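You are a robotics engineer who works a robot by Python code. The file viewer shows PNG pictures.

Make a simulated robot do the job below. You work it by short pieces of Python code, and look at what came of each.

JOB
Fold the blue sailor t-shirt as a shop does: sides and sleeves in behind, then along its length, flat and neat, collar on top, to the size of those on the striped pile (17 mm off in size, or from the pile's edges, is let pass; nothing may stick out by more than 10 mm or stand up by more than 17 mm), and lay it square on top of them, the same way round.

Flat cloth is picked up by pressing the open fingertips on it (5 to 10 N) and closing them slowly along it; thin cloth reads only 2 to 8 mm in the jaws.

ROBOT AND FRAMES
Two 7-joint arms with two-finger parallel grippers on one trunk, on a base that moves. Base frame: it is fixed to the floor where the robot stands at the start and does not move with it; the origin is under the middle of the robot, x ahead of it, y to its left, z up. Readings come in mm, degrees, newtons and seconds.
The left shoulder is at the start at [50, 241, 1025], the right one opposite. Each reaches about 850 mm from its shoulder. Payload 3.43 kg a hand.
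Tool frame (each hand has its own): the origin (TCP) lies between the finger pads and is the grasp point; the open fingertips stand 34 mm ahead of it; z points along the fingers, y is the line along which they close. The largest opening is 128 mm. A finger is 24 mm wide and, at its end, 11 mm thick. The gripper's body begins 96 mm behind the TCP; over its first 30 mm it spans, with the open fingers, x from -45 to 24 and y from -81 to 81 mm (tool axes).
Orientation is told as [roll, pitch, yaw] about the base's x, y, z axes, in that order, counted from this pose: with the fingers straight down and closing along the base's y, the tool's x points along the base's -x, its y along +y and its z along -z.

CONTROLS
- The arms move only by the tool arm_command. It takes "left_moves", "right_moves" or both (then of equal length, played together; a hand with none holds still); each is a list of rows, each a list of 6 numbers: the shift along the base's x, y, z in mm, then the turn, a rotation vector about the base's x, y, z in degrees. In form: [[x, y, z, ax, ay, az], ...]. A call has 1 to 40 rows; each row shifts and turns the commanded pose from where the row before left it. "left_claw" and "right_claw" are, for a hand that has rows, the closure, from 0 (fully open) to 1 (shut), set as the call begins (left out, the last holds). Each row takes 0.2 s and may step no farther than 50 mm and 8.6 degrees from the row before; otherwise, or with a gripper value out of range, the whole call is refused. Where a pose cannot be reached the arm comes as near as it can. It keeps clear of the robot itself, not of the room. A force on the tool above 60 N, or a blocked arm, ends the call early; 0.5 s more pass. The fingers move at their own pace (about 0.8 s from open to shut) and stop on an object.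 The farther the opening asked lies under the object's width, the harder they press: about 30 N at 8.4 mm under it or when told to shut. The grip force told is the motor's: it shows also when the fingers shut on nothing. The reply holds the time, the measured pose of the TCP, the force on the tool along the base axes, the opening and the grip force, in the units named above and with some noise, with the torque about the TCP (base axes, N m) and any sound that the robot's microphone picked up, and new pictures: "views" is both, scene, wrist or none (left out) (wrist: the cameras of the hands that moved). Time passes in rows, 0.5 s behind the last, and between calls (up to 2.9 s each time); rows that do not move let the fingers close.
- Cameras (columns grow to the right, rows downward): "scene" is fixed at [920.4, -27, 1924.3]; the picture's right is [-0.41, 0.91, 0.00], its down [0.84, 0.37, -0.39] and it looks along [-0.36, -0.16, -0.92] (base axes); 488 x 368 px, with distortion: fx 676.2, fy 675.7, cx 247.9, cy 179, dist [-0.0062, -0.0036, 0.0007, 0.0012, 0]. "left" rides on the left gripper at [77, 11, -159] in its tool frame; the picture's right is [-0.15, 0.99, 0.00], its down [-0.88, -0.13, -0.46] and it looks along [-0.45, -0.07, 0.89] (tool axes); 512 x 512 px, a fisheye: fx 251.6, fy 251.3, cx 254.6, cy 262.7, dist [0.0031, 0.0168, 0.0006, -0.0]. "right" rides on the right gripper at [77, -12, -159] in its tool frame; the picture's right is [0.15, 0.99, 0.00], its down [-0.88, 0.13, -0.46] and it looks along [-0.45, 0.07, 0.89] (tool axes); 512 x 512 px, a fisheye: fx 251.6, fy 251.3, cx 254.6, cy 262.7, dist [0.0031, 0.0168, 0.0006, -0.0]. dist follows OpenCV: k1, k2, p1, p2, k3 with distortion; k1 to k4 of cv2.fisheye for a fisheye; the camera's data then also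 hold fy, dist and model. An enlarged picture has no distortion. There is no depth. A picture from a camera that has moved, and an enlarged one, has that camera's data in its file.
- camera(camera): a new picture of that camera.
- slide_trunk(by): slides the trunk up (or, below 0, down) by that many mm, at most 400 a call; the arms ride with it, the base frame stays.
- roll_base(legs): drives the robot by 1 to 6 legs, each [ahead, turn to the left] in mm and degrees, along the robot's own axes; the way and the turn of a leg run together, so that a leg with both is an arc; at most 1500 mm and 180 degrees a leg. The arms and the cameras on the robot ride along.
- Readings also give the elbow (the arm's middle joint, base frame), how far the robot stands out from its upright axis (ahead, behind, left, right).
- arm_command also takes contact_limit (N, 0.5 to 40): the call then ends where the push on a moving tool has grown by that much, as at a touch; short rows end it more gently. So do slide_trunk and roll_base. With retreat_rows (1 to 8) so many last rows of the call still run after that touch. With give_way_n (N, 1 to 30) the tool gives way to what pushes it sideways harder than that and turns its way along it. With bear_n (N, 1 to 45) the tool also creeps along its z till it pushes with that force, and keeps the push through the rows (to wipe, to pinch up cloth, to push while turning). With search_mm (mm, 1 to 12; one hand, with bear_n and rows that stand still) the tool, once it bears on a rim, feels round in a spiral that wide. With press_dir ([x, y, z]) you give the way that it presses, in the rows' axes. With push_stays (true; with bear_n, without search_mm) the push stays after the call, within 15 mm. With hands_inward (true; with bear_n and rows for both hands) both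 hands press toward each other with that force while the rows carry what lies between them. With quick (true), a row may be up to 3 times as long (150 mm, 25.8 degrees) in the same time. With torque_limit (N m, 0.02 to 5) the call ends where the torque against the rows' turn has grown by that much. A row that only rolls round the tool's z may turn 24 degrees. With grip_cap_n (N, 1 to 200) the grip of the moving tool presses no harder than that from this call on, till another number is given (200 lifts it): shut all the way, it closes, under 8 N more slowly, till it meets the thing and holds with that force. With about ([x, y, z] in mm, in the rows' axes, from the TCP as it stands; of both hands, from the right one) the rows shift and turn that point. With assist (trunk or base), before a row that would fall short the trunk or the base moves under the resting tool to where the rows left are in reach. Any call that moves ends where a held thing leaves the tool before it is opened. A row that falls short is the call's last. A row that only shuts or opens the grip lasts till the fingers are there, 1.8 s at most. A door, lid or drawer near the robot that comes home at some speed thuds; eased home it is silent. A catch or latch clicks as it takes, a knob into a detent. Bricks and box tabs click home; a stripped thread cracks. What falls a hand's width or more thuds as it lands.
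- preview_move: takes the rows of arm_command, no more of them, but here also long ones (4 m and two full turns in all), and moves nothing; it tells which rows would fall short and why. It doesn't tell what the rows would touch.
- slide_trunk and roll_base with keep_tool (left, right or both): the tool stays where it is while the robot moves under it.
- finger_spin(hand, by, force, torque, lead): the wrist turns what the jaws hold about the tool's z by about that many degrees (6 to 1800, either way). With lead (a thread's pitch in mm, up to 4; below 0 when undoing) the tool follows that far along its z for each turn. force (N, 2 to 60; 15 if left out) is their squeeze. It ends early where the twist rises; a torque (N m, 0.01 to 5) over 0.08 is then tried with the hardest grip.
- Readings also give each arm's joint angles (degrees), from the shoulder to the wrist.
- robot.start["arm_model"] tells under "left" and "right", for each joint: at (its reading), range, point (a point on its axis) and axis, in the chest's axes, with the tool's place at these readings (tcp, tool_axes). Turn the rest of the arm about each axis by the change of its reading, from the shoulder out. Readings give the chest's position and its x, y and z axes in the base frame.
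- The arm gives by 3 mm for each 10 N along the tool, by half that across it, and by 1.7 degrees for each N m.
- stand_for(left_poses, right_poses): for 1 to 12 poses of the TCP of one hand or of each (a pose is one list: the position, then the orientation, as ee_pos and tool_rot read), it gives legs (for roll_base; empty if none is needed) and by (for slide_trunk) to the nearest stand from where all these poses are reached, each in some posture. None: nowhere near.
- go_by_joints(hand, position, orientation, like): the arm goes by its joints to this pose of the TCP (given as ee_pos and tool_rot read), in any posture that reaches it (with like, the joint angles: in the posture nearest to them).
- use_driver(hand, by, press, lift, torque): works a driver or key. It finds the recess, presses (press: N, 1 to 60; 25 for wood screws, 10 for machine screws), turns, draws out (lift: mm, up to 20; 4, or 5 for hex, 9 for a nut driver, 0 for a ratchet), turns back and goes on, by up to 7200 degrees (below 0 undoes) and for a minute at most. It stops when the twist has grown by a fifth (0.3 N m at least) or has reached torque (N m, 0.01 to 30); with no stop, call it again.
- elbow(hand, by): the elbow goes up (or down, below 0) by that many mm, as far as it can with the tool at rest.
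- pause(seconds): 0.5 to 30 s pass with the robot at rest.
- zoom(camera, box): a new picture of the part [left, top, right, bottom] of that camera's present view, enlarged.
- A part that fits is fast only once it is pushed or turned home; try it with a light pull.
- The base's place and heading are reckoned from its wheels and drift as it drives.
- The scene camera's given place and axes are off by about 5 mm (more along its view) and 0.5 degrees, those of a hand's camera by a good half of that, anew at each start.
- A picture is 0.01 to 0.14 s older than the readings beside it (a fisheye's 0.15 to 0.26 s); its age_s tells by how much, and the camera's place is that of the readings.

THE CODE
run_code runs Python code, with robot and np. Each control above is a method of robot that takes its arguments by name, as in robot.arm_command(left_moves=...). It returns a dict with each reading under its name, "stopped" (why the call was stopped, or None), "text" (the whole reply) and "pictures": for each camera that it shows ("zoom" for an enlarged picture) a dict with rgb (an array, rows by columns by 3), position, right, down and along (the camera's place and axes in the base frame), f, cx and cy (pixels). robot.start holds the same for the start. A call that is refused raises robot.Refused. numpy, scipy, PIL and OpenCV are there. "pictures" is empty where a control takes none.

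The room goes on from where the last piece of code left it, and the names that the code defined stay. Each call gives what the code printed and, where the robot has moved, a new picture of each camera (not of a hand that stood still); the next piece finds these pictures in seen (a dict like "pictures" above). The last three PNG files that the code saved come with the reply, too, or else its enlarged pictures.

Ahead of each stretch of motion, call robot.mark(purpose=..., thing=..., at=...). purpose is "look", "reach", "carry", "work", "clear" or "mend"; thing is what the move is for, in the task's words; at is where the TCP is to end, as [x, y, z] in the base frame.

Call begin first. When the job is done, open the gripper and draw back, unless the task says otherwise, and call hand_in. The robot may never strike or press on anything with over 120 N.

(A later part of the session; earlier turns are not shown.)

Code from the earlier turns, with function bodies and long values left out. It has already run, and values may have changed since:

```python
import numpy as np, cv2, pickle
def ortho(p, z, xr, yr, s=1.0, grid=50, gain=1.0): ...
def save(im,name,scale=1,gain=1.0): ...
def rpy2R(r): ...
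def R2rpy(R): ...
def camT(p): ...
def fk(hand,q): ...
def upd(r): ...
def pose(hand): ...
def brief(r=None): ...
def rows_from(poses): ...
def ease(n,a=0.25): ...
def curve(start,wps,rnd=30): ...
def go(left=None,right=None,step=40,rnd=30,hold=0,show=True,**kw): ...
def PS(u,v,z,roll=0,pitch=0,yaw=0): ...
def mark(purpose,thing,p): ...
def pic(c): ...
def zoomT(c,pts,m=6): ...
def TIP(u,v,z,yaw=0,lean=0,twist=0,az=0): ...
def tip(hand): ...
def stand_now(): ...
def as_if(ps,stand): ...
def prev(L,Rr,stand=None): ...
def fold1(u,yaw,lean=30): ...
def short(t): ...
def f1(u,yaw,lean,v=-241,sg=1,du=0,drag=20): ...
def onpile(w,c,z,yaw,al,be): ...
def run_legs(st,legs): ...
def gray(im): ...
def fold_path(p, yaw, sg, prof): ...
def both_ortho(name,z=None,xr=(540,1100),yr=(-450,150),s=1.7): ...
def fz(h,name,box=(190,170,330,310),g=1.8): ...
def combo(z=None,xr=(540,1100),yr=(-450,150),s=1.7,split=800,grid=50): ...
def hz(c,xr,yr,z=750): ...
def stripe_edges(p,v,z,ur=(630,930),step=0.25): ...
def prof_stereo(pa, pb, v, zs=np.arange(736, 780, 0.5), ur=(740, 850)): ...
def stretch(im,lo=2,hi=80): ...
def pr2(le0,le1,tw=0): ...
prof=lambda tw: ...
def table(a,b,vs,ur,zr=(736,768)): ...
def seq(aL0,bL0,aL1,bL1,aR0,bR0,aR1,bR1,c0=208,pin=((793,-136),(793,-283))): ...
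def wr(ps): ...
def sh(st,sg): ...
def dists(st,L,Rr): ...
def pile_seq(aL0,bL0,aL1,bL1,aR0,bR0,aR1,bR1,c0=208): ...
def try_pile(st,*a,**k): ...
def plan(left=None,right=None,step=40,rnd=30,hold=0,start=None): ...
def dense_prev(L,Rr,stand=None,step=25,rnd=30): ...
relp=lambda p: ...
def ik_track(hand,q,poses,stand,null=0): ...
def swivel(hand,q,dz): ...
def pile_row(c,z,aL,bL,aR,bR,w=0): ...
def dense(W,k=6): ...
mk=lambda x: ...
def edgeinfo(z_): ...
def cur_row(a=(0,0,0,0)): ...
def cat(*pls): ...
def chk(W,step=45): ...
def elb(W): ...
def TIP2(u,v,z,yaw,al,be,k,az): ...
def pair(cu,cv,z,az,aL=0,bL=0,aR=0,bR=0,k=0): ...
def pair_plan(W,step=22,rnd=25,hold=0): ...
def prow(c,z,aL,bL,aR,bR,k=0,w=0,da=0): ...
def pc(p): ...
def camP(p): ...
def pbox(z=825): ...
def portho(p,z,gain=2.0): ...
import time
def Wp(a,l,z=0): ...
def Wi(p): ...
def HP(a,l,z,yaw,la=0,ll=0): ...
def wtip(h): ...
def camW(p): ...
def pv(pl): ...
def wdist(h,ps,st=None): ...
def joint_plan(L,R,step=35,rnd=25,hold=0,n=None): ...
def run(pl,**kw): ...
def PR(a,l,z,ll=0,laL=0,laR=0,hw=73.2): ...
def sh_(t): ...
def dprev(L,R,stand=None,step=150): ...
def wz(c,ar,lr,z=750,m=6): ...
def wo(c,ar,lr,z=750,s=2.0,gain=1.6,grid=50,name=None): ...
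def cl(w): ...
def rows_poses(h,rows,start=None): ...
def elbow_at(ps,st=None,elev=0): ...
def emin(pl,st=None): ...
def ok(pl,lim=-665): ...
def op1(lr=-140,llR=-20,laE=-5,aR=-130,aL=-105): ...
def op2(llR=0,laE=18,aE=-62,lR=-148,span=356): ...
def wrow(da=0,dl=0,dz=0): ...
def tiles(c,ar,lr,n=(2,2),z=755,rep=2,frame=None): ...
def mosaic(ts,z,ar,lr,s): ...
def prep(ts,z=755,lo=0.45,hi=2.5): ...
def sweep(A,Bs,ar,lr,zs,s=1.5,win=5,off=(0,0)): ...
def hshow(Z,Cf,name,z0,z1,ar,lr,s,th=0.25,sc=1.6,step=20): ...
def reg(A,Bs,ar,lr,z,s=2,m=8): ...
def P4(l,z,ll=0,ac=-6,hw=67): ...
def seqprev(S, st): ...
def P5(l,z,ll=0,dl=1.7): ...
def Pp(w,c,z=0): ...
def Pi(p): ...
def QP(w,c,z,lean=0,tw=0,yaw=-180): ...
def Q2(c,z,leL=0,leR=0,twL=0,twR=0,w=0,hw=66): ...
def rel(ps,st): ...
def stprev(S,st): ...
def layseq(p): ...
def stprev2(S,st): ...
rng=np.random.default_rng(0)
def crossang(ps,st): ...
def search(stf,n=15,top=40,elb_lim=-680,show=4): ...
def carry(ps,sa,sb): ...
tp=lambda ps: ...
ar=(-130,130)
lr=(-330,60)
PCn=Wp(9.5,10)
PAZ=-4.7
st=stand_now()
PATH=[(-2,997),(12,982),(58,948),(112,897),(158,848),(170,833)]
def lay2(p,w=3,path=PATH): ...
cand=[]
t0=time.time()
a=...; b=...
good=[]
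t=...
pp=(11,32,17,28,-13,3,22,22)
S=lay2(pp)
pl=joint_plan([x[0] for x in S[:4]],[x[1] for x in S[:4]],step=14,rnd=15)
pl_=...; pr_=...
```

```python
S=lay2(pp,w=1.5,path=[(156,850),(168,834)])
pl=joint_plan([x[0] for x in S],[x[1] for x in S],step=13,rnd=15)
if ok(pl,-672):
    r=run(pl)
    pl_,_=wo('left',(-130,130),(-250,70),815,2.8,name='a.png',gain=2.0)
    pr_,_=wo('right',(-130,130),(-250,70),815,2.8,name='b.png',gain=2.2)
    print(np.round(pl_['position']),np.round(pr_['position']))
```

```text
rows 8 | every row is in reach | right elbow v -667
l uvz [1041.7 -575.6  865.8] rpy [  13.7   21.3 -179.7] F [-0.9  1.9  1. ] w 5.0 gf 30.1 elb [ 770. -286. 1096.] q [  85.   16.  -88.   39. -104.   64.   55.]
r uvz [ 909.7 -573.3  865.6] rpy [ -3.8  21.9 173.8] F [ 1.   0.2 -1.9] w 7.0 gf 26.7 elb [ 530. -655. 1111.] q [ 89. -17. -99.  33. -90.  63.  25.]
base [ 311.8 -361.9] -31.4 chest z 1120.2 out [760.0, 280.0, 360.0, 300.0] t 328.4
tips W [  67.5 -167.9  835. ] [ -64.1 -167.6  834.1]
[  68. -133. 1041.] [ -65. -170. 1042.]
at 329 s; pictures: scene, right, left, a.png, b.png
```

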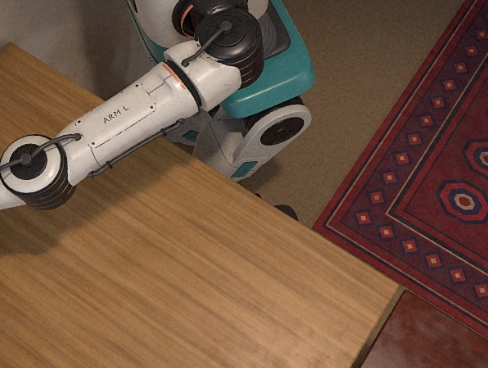

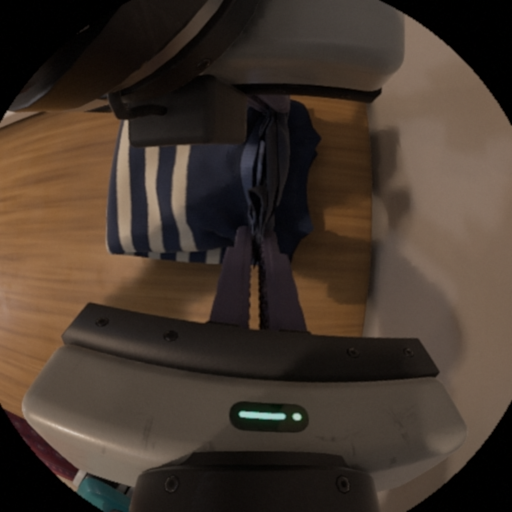

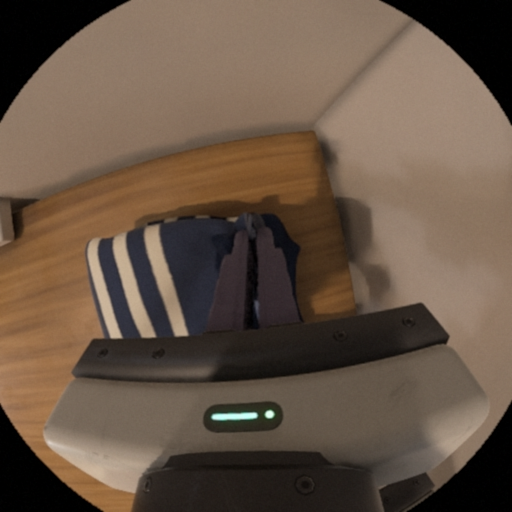

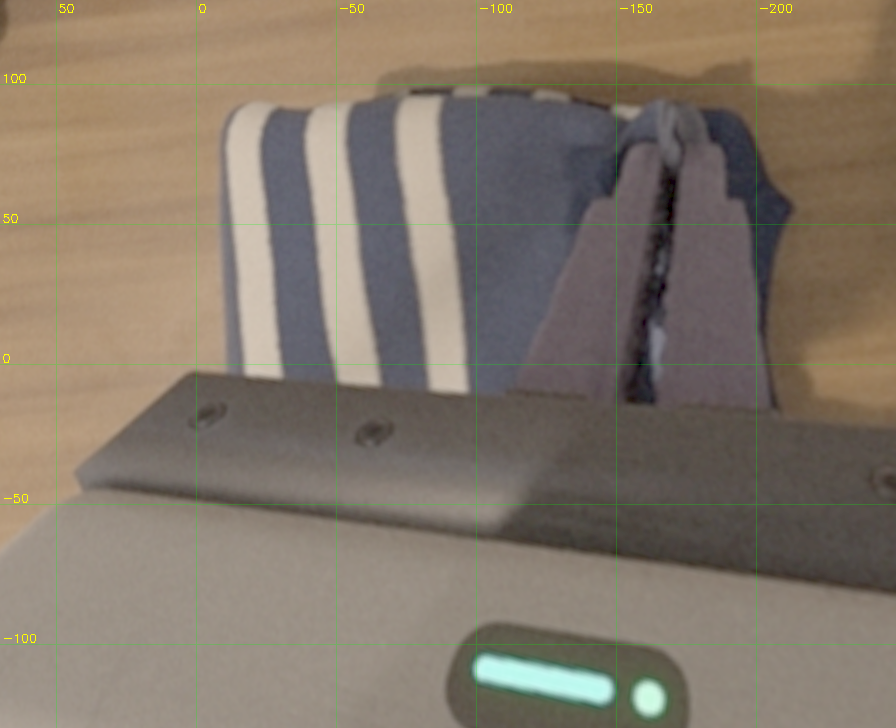

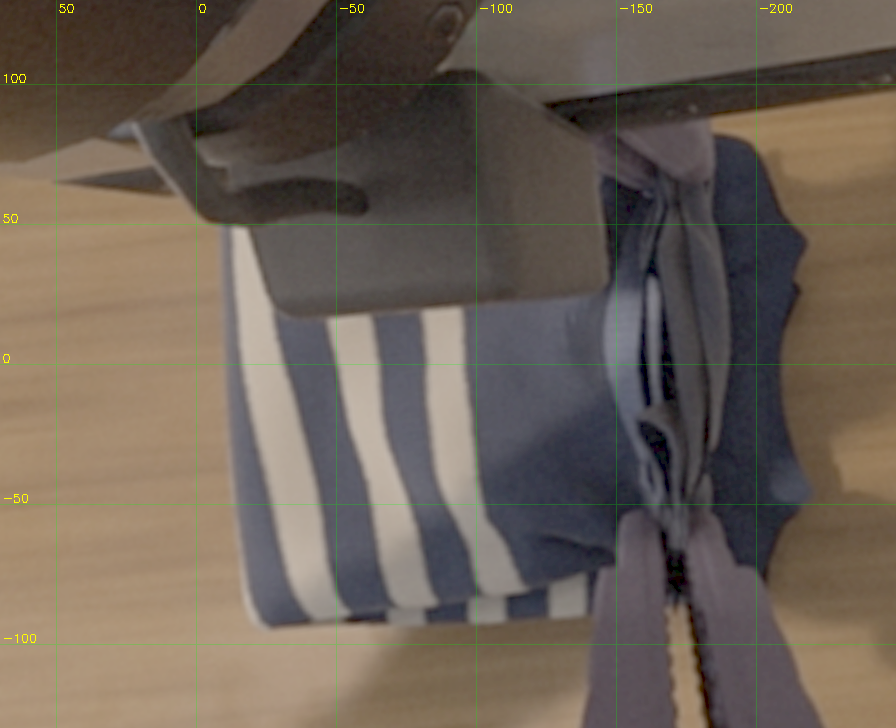

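```python
ar=(-110,110); lr=(-230,30)
TL=tiles('left',(-10,110),lr,(1,3),z=825); TR=tiles('right',(-110,60),lr,(2,3),z=825)
for t in(TL,TR): prep(t,825)
print('wood',reg(TL,TR,(15,45),(30,70),740,m=10),'pile',reg(TL,TR,(10,50),(-222,-195),796,m=10))
zs=np.arange(790,865,1.0); best=None
for dl_ in(-4,-3,-2,-1,0,1):
    Z,C=sweep(TL,TR,(0,25),(-130,-15),zs,off=(0,dl_),win=4)
    if best is None or C.mean()>best[0]: best=(C.mean(),dl_)
print(best)
Z1,C1=sweep(TL,TR,ar,lr,zs,off=(0,best[1]),win=4); hshow(Z1,C1,'a.png',800,850,ar,lr,1.5,step=10,sc=2.6,th=0.35)
zr=robot.zoom(camera='right',box=[95,190,300,300])['pictures']['zoom']; save(zr['rgb'],'b.png',scale=2,gain=2.4)
zl=robot.zoom(camera='left',box=[80,190,310,290])['pictures']['zoom']; save(zl['rgb'],'c.png',scale=2,gain=2.2)
```

```text
wood (np.float64(-0.5), np.float64(10.0), 0.79) pile (np.float64(-10.0), np.float64(-2.5), 0.44)
(np.float32(0.73705703), 1)
at 340 s; pictures: a.png, b.png, c.png
```

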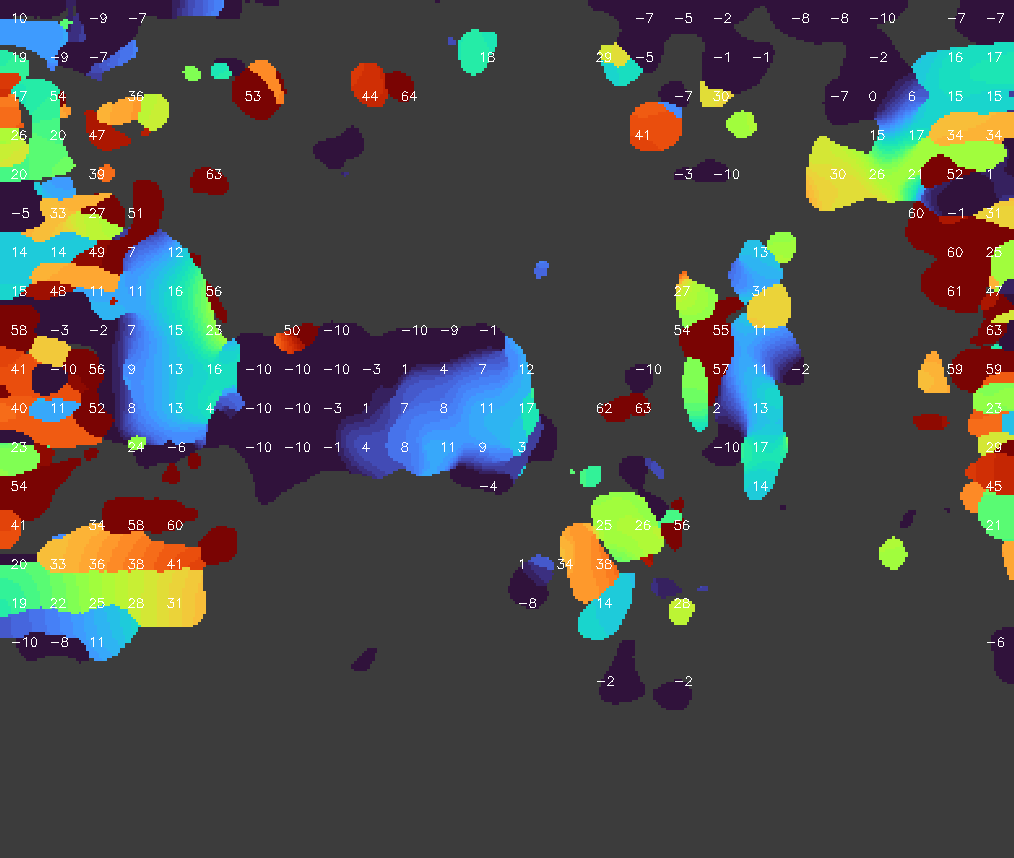

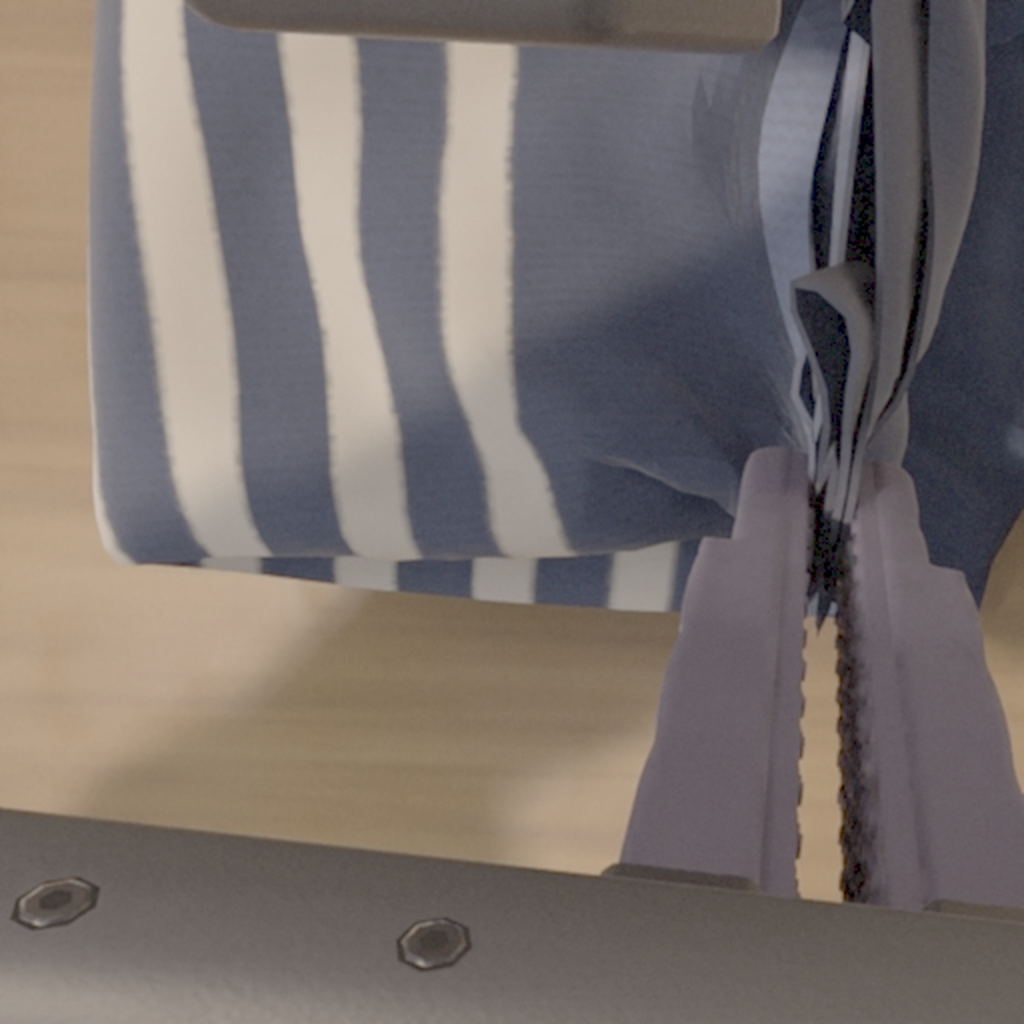

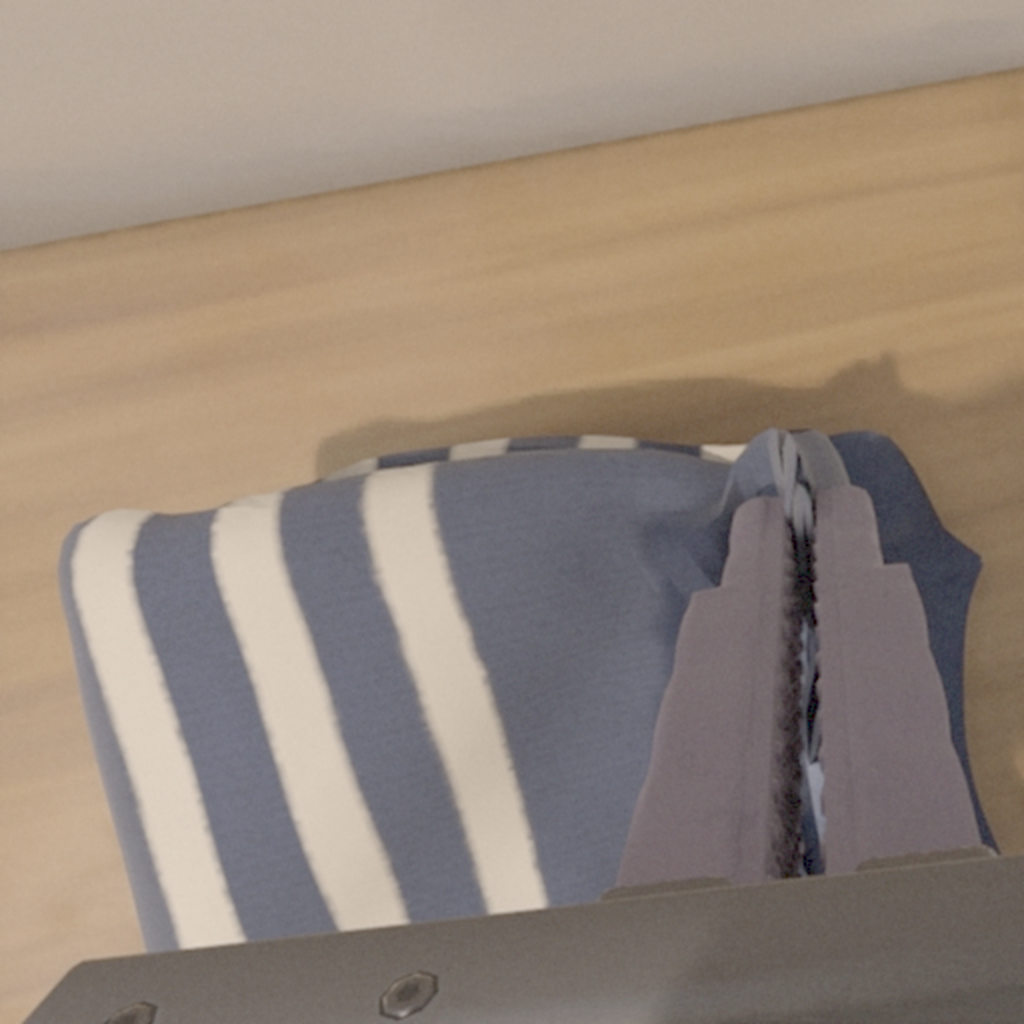

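```python
import os
brief(); print(wtip('left'),wtip('right'))
pl_=pic('left'); pr_=pic('right')
save(np.hstack([pl_['rgb'],pr_['rgb']]),'a.png',1.6,1.4)
_,iL=wo('left',(-130,130),(-260,50),z=810,s=2.4)
_,iR=wo('right',(-130,130),(-260,50),z=810,s=2.4)
save(np.hstack([iL,iR]),'b.png')
```

```text
l uvz [1041.7 -575.6  865.8] rpy [  13.7   21.3 -179.7] F [-0.9  1.9  1. ] w 5.0 gf 30.1 elb [ 770. -286. 1096.] q [  85.   16.  -88.   39. -104.   64.   55.]
r uvz [ 909.7 -573.3  865.6] rpy [ -3.8  21.9 173.8] F [ 1.   0.2 -1.9] w 7.0 gf 26.7 elb [ 530. -655. 1111.] q [ 89. -17. -99.  33. -90.  63.  25.]
base [ 311.8 -361.9] -31.4 chest z 1120.2 out [760.0, 280.0, 360.0, 300.0] t 328.4
[  67.52190247 -167.91189867  835.02375106] [ -64.11669956 -167.58676479  834.1229232 ]
at 344 s; pictures: a.png, b.png
```

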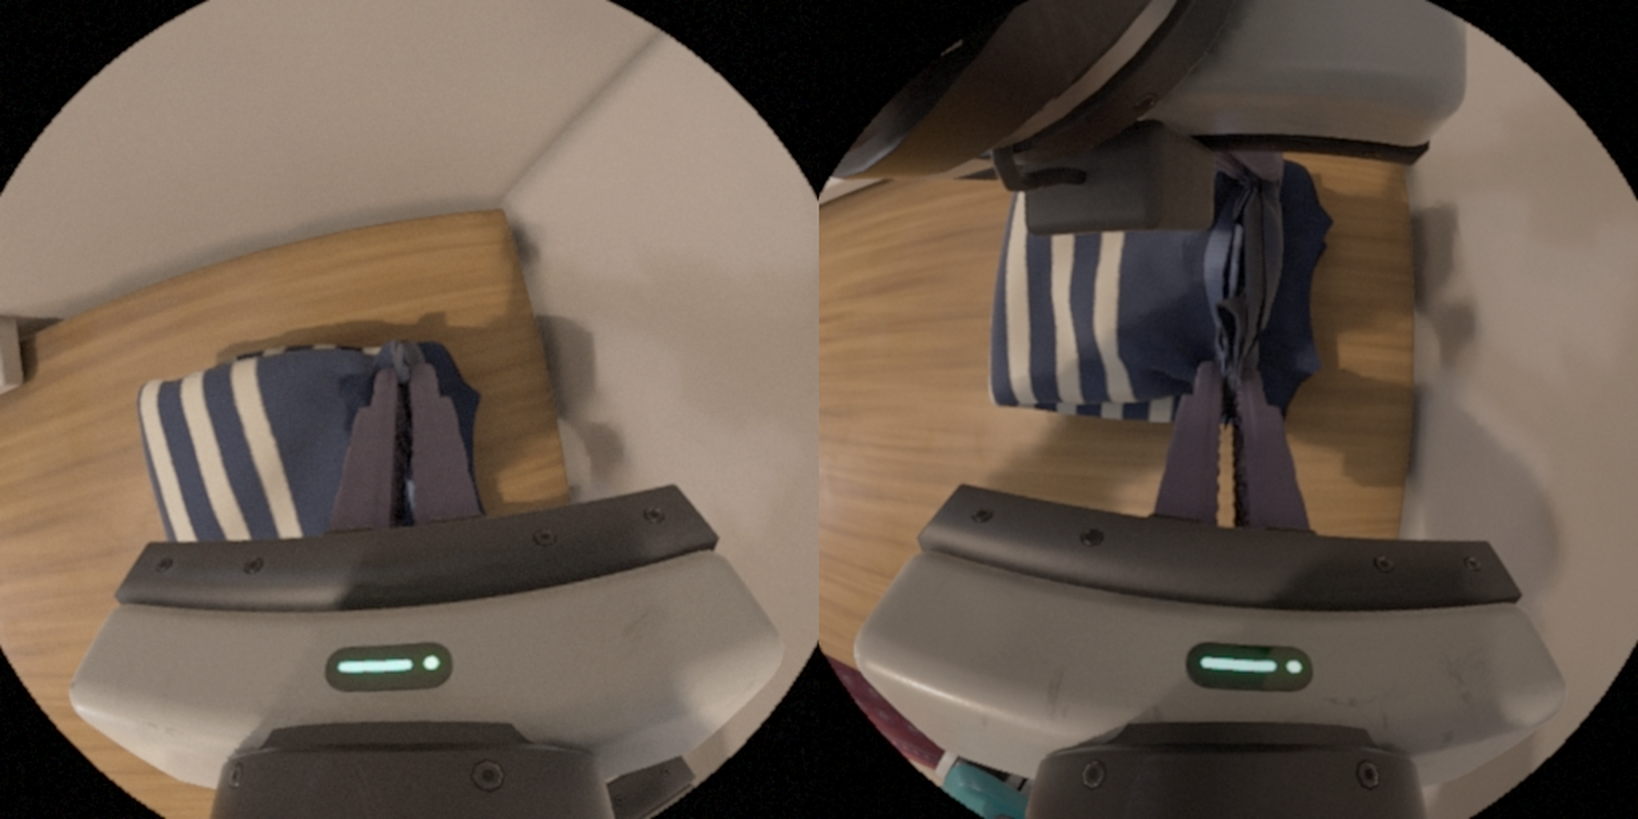

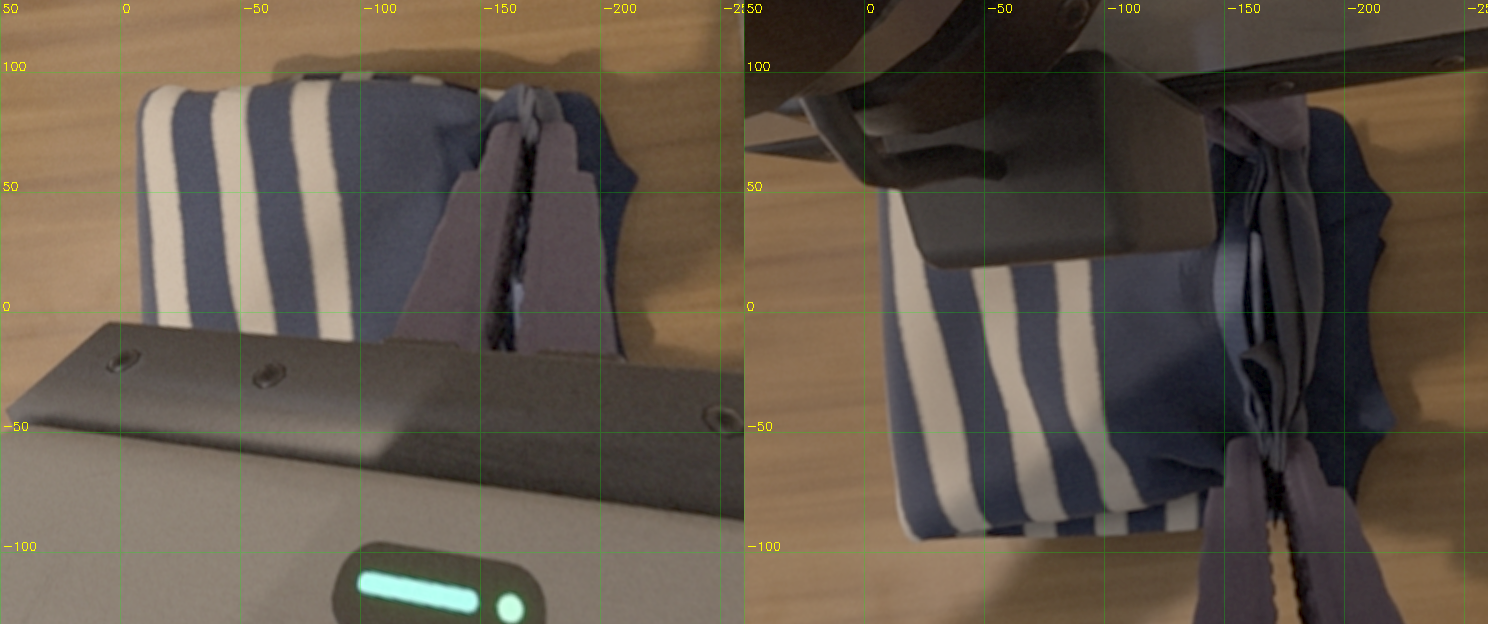

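```python
pp=(11,32,17,28,-13,3,22,22)
def lay3(path,w=1.5,lag=0):
    out=[]
    for c,z in path:
        cs=[-30,0,170]
        leL=np.interp(c,cs,[20,12,-13]); leR=np.interp(c,cs,[41,33,3]); twL=np.interp(c,cs,[17,17,22]); twR=np.interp(c,cs,[27,28,22])
        out.append((QP(w+66,c,z,leL,twL),QP(w-66,c-lag,z,leR,twR)))
    return out
S=lay3([(156,850),(112,897),(58,950),(10,995),(-26,1003)])
pl=joint_plan([s[0] for s in S],[s[1] for s in S],step=22,rnd=25,hold=2)
print(ok(pl,-672))
for s in S: print(wdist('left',s[0]),wdist('right',s[1]),round(crossang(s[1],stand_now()),1))
S2=lay3([(-14,982),(32,948),(85,897),(125,850),(140,825),(150,815),(167,813)])
for s in S2: print(wdist('left',s[0]),wdist('right',s[1]),round(crossang(s[1],stand_now()),1),elbow_at(s[1]).round())
A=S+S2
print(pv(joint_plan([s[0] for s in A],[s[1] for s in A],step=30,rnd=5)))
```

```text
rows 17 | right hand would fall short: row 15 (row 15: the arm would meet the robot's body; short by 5.0 mm and 1.0 degrees; no clear posture reaches the last pose from here; it does with the base 100.0 mm ahead and 0.0 to the left and the trunk moved by -150.0; with assist the robot looks for a place from which the rows are in reach) | right elbow v -668
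False
585 590 33.1
582 585 34.3
585 581 36.0
592 580 37.9
593 582 38.4
589 579 38.4 [ 532. -656. 1148.]
584 578 37.0 [ 531. -664. 1141.]
581 582 35.1 [ 530. -669. 1125.]
582 587 33.9 [ 530. -667. 1106.]
585 590 33.5 [ 531. -663. 1095.]
587 592 33.3 [ 531. -661. 1091.]
589 594 32.8 [ 531. -659. 1091.]
every row is in reach
at 347 s; pictures: scene
```

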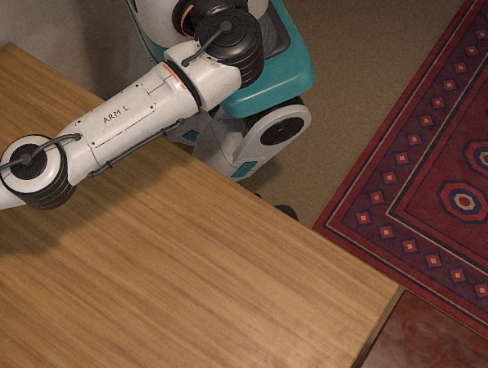

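```python
def lay3(path,w=1.5,lag=0,RL=(41,33,3),RT_=(27,28,22)):
    out=[]
    for c,z in path:
        cs=[-30,0,170]
        leL=np.interp(c,cs,[20,12,-13]); leR=np.interp(c,cs,RL); twL=np.interp(c,cs,[17,17,22]); twR=np.interp(c,cs,RT_)
        out.append((QP(w+66,c,z,leL,twL),QP(w-66,c-lag,z,leR,twR)))
    return out
for end,RL,RT_ in [((-20,1000),(41,33,3),(27,28,22)),((-24,1000),(44,34,3),(27,28,22)),((-24,995),(44,34,3),(26,28,22)),((-22,992),(43,34,3),(27,28,22))]:
    S=lay3([(156,850),(112,897),(58,950),(10,992),end],RL=RL,RT_=RT_)
    pl=joint_plan([s[0] for s in S],[s[1] for s in S],step=22,rnd=25,hold=2)
    print(end,RL,ok(pl,-672),wdist('right',S[-1][1]),crossang(S[-1][1],stand_now()))
```

```text
rows 16 | every row is in reach | right elbow v -668
(-20, 1000) (41, 33, 3) True 581 38.38827001849787
rows 17 | every row is in reach | right elbow v -669
(-24, 1000) (44, 34, 3) True 579 37.60587963276504
rows 17 | every row is in reach | right elbow v -669
(-24, 995) (44, 34, 3) True 582 37.432480151133305
rows 17 | every row is in reach | right elbow v -669
(-22, 992) (43, 34, 3) True 579 37.85527570999022
at 350 s; pictures: scene
```

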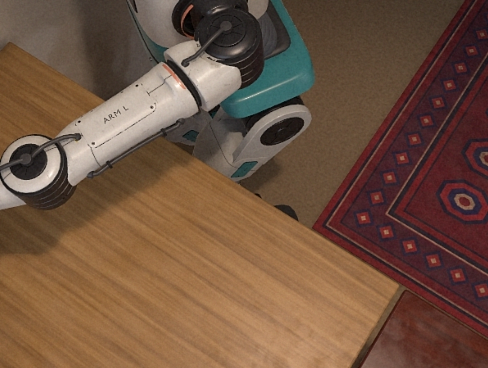

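```python
r=upd(robot.pause(seconds=0.5)) if False else None
print(wtip('left'),wtip('right'))
RLb=(43,34,3)
S=lay3([(156,850),(112,897),(58,950),(10,992),(-22,998)],RL=RLb)
pl=joint_plan([s[0] for s in S],[s[1] for s in S],step=22,rnd=25,hold=2)
if ok(pl,-672):
    mark('mend','blue sailor t-shirt: lift it to lay it squarer on the pile',S[-1][0][0])
    r=run(pl)
    pl_=pic('left'); pr_=pic('right')
    save(np.hstack([pl_['rgb'],pr_['rgb']]),'a.png',1.6,1.4)
```

```text
[  67.52190247 -167.91189867  835.02375106] [ -64.11669956 -167.58676479  834.1229232 ]
rows 17 | every row is in reach | right elbow v -669
l uvz [1059.1 -402.3 1028.2] rpy [-17.9  16.3 170.3] F [-4.3 -1.4 -0.6] w 5.0 gf 30.1 elb [ 771. -258. 1189.] q [ 104.   20.  -96.   36. -106.   98.   37.]
r uvz [ 920.3 -401.5 1020.3] rpy [-43.4  20.4 156.8] F [ 0.2  0.3 -4.4] w 6.8 gf 25.7 elb [ 531. -651. 1140.] q [ 93. -17. -80.  43. -78.  54.  39.]
base [ 311.8 -362. ] -31.4 chest z 1120.1 out [730.0, 280.0, 390.0, 300.0] t 357.2
tips W [ 68.   22.8 997.1] [-64.7  22.  997.1]
at 357 s; pictures: scene, right, left, a.png
```

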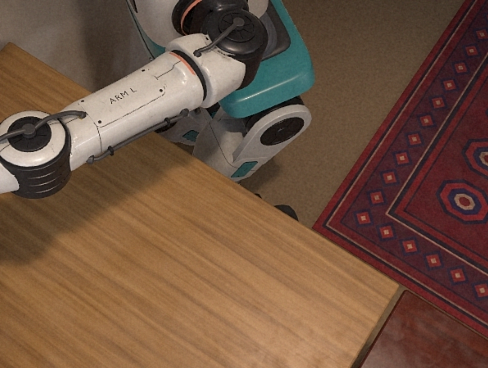

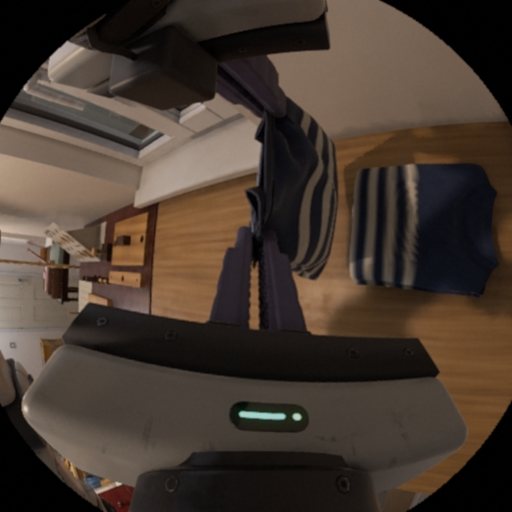

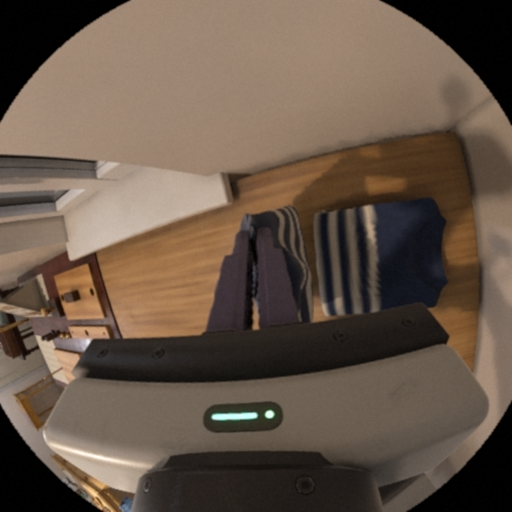

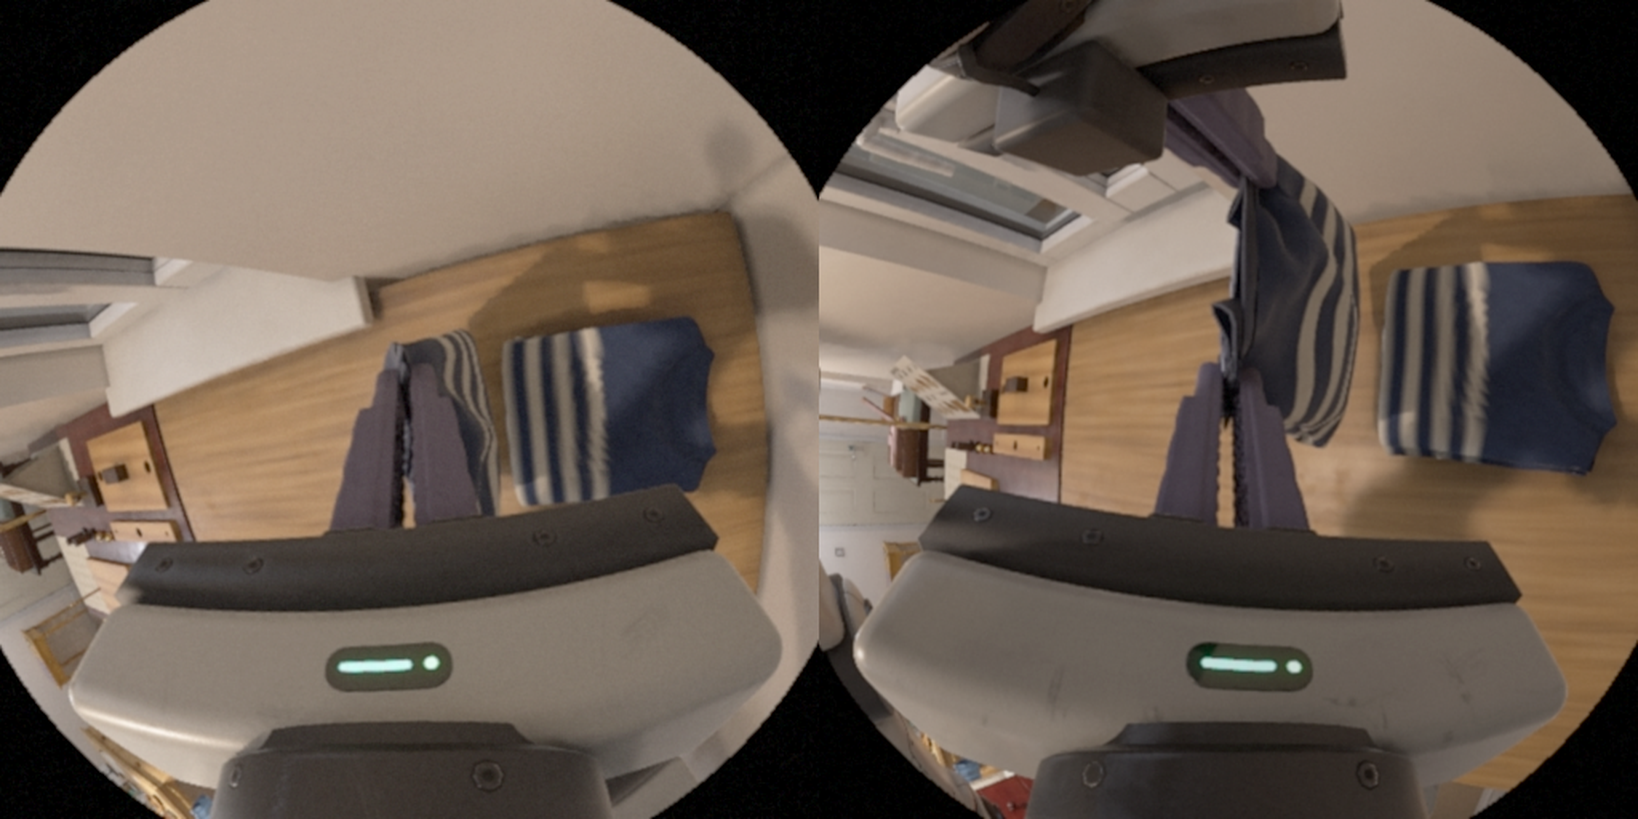

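```python
pL,iL=wo('left',(-130,130),(-250,90),z=795,s=2.3)
pR,iR=wo('right',(-130,130),(-250,90),z=795,s=2.3)
save(np.hstack([iL,iR]),'a.png')
print(pL['position'],pR['position'])
zl=wz('left',(-110,110),(-10,80),z=850); zr=wz('right',(-110,110),(-10,80),z=850)
save(zl['rgb'],'b.png',1.4,1.8); save(zr['rgb'],'c.png',1.4,1.8)
print(zl['rgb'].shape,zr['rgb'].shape)
```

```text
[  85.80792965  -49.22937991 1192.1       ] [ -84.82381113 -103.49261828 1162.6       ]
(512, 512, 3) (512, 512, 3)
at 358 s; pictures: a.png, b.png, c.png
```

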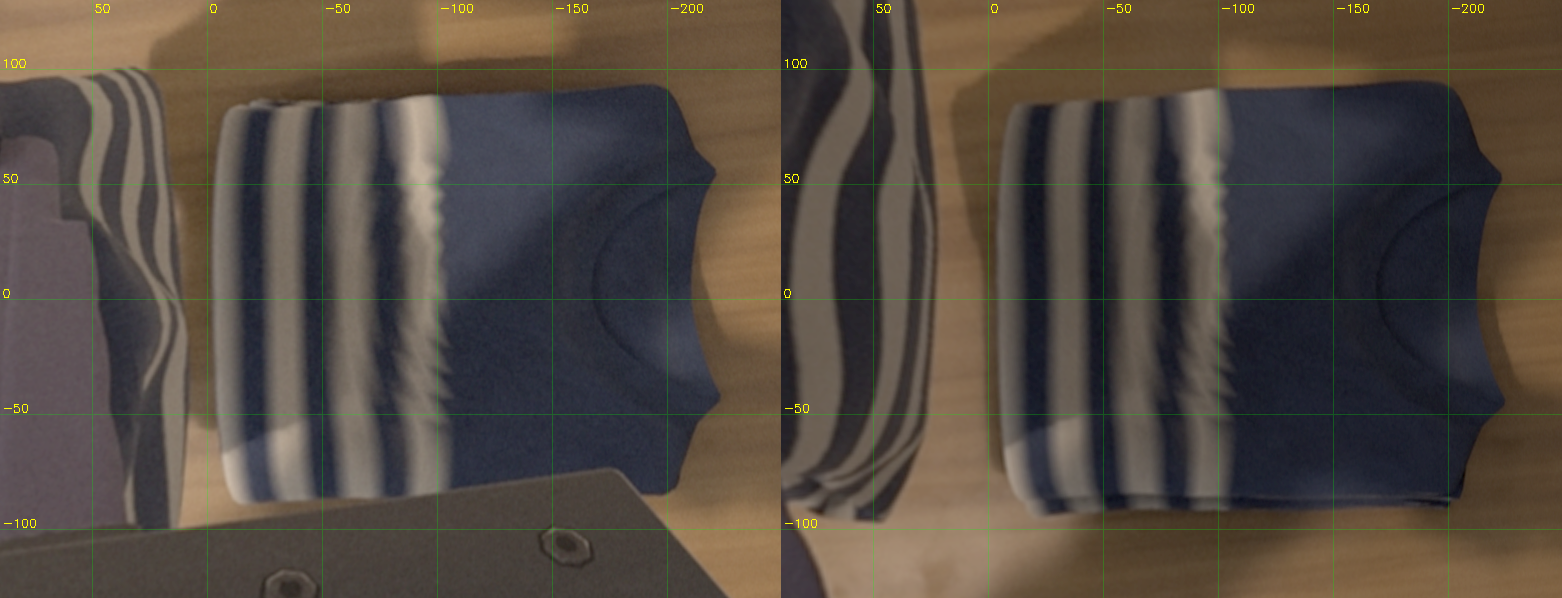

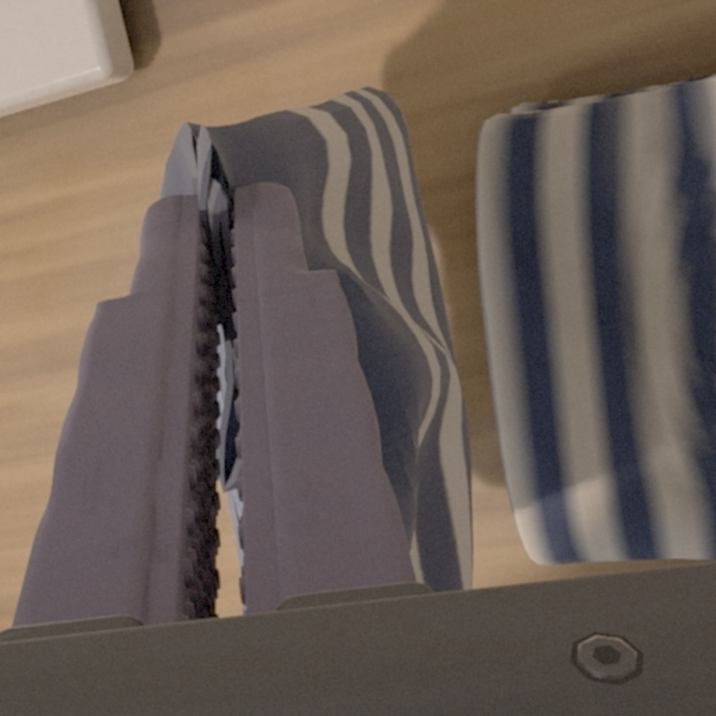

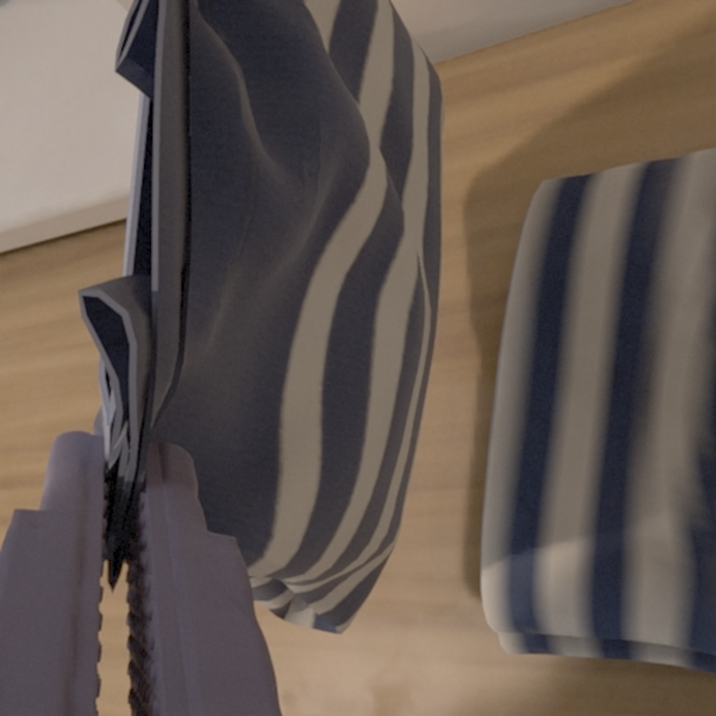

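```python
path=[(-8,985),(14,966),(40,946),(91,897),(129,850),(143,826),(149,818)]
S=[lay3([p_],w=3,lag=min(4,max(0,(p_[0]+8)/20)),RL=RLb)[0] for p_ in path]
pl=joint_plan([s[0] for s in S],[s[1] for s in S],step=17,rnd=20,hold=2)
if ok(pl,-672):
    mark('carry','blue sailor t-shirt onto the striped pile',S[-1][0][0])
    r=run(pl)
    pL,iL=wo('left',(-130,130),(-250,60),z=812,s=2.4)
    pR,iR=wo('right',(-130,130),(-250,60),z=812,s=2.4)
    save(np.hstack([iL,iR]),'a.png')
```

```text
rows 19 | every row is in reach | right elbow v -665
l uvz [1044.1 -559.1  851.5] rpy [ 10.2  21.2 179. ] F [-2.3  1.9  4.6] w 5.0 gf 30.0 elb [ 770. -286. 1091.] q [  84.   16.  -89.   38. -104.   65.   54.]
r uvz [ 912.2 -552.6  851.8] rpy [ -7.9  23.  172.5] F [0.4 0.6 0.3] w 7.0 gf 26.7 elb [ 530. -654. 1100.] q [ 86. -17. -98.  34. -90.  59.  27.]
base [ 311.8 -361.9] -31.4 chest z 1120.2 out [760.0, 280.0, 360.0, 300.0] t 361.6
tips W [  68.4 -149.6  820.3] [ -62.7 -144.6  820.8]
at 362 s; pictures: scene, right, left, a.png
```

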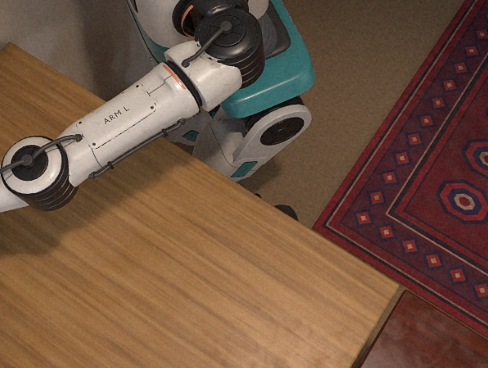

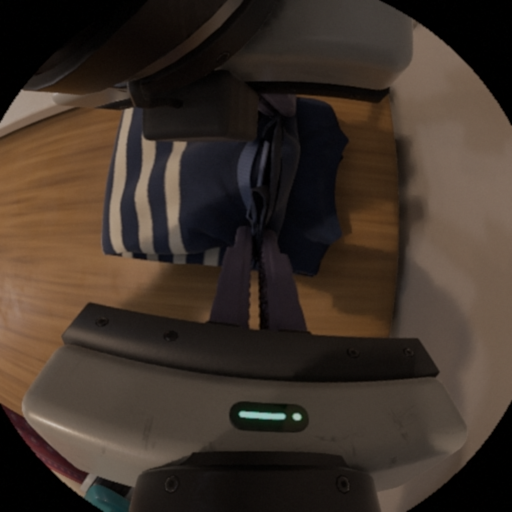

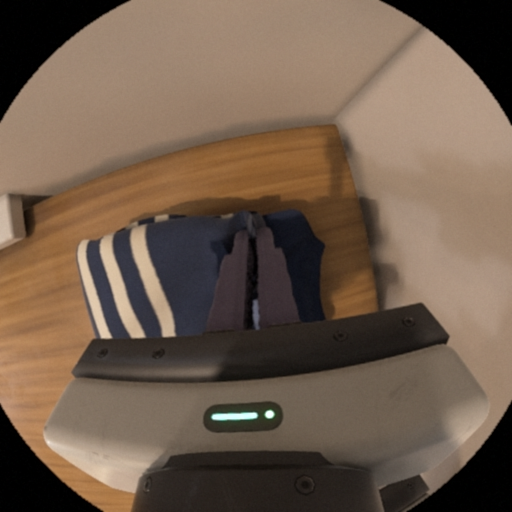

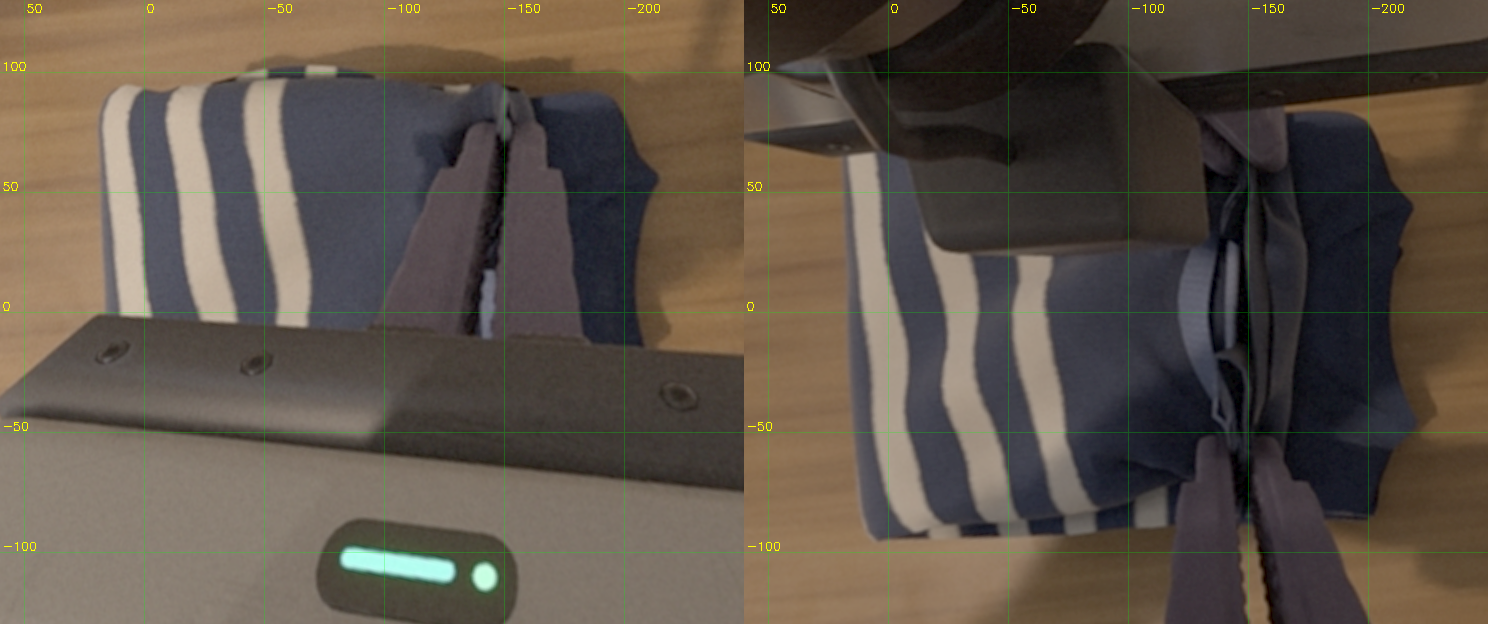

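```python
S=[lay3([p_],w=2.5,lag=5,RL=RLb)[0] for p_ in [(166,817)]]
pl=joint_plan([s[0] for s in S],[s[1] for s in S],step=4,rnd=0,hold=3)
if ok(pl,-672):
    mark('carry','blue sailor t-shirt: square it on the striped pile',S[-1][0][0])
    r=run(pl)
    pL,iL=wo('left',(-130,130),(-250,60),z=812,s=2.4)
    pR,iR=wo('right',(-130,130),(-250,60),z=812,s=2.4)
    save(np.hstack([iL,iR]),'a.png')
    print(pL['position'],pR['position'])
    z1=wz('right',(-110,-40),(-200,10),z=810); save(z1['rgb'],'b.png',1.6,2.0)
```

```text
rows 9 | every row is in reach | right elbow v -660
l uvz [1043.4 -571.9  849.4] rpy [  13.2   21.3 -179.9] F [-1.2  4.6  6.5] w 5.0 gf 30.0 elb [ 768. -289. 1087.] q [  84.   15.  -88.   37. -104.   62.   54.]
r uvz [ 911.3 -559.9  850.6] rpy [ -6.   22.5 173.1] F [0.7 2.8 2. ] w 7.0 gf 26.8 elb [ 531. -650. 1100.] q [ 87. -17. -98.  33. -90.  60.  26.]
base [ 311.8 -361.9] -31.4 chest z 1120.2 out [760.0, 280.0, 360.0, 300.0] t 363.6
tips W [  68.9 -163.9  818.6] [ -63.3 -152.9  819.4]
[  69.24456201 -130.83976437 1024.4       ] [ -66.46477513 -162.46927296 1026.9       ]
at 365 s; pictures: scene, right, left, a.png, b.png
```

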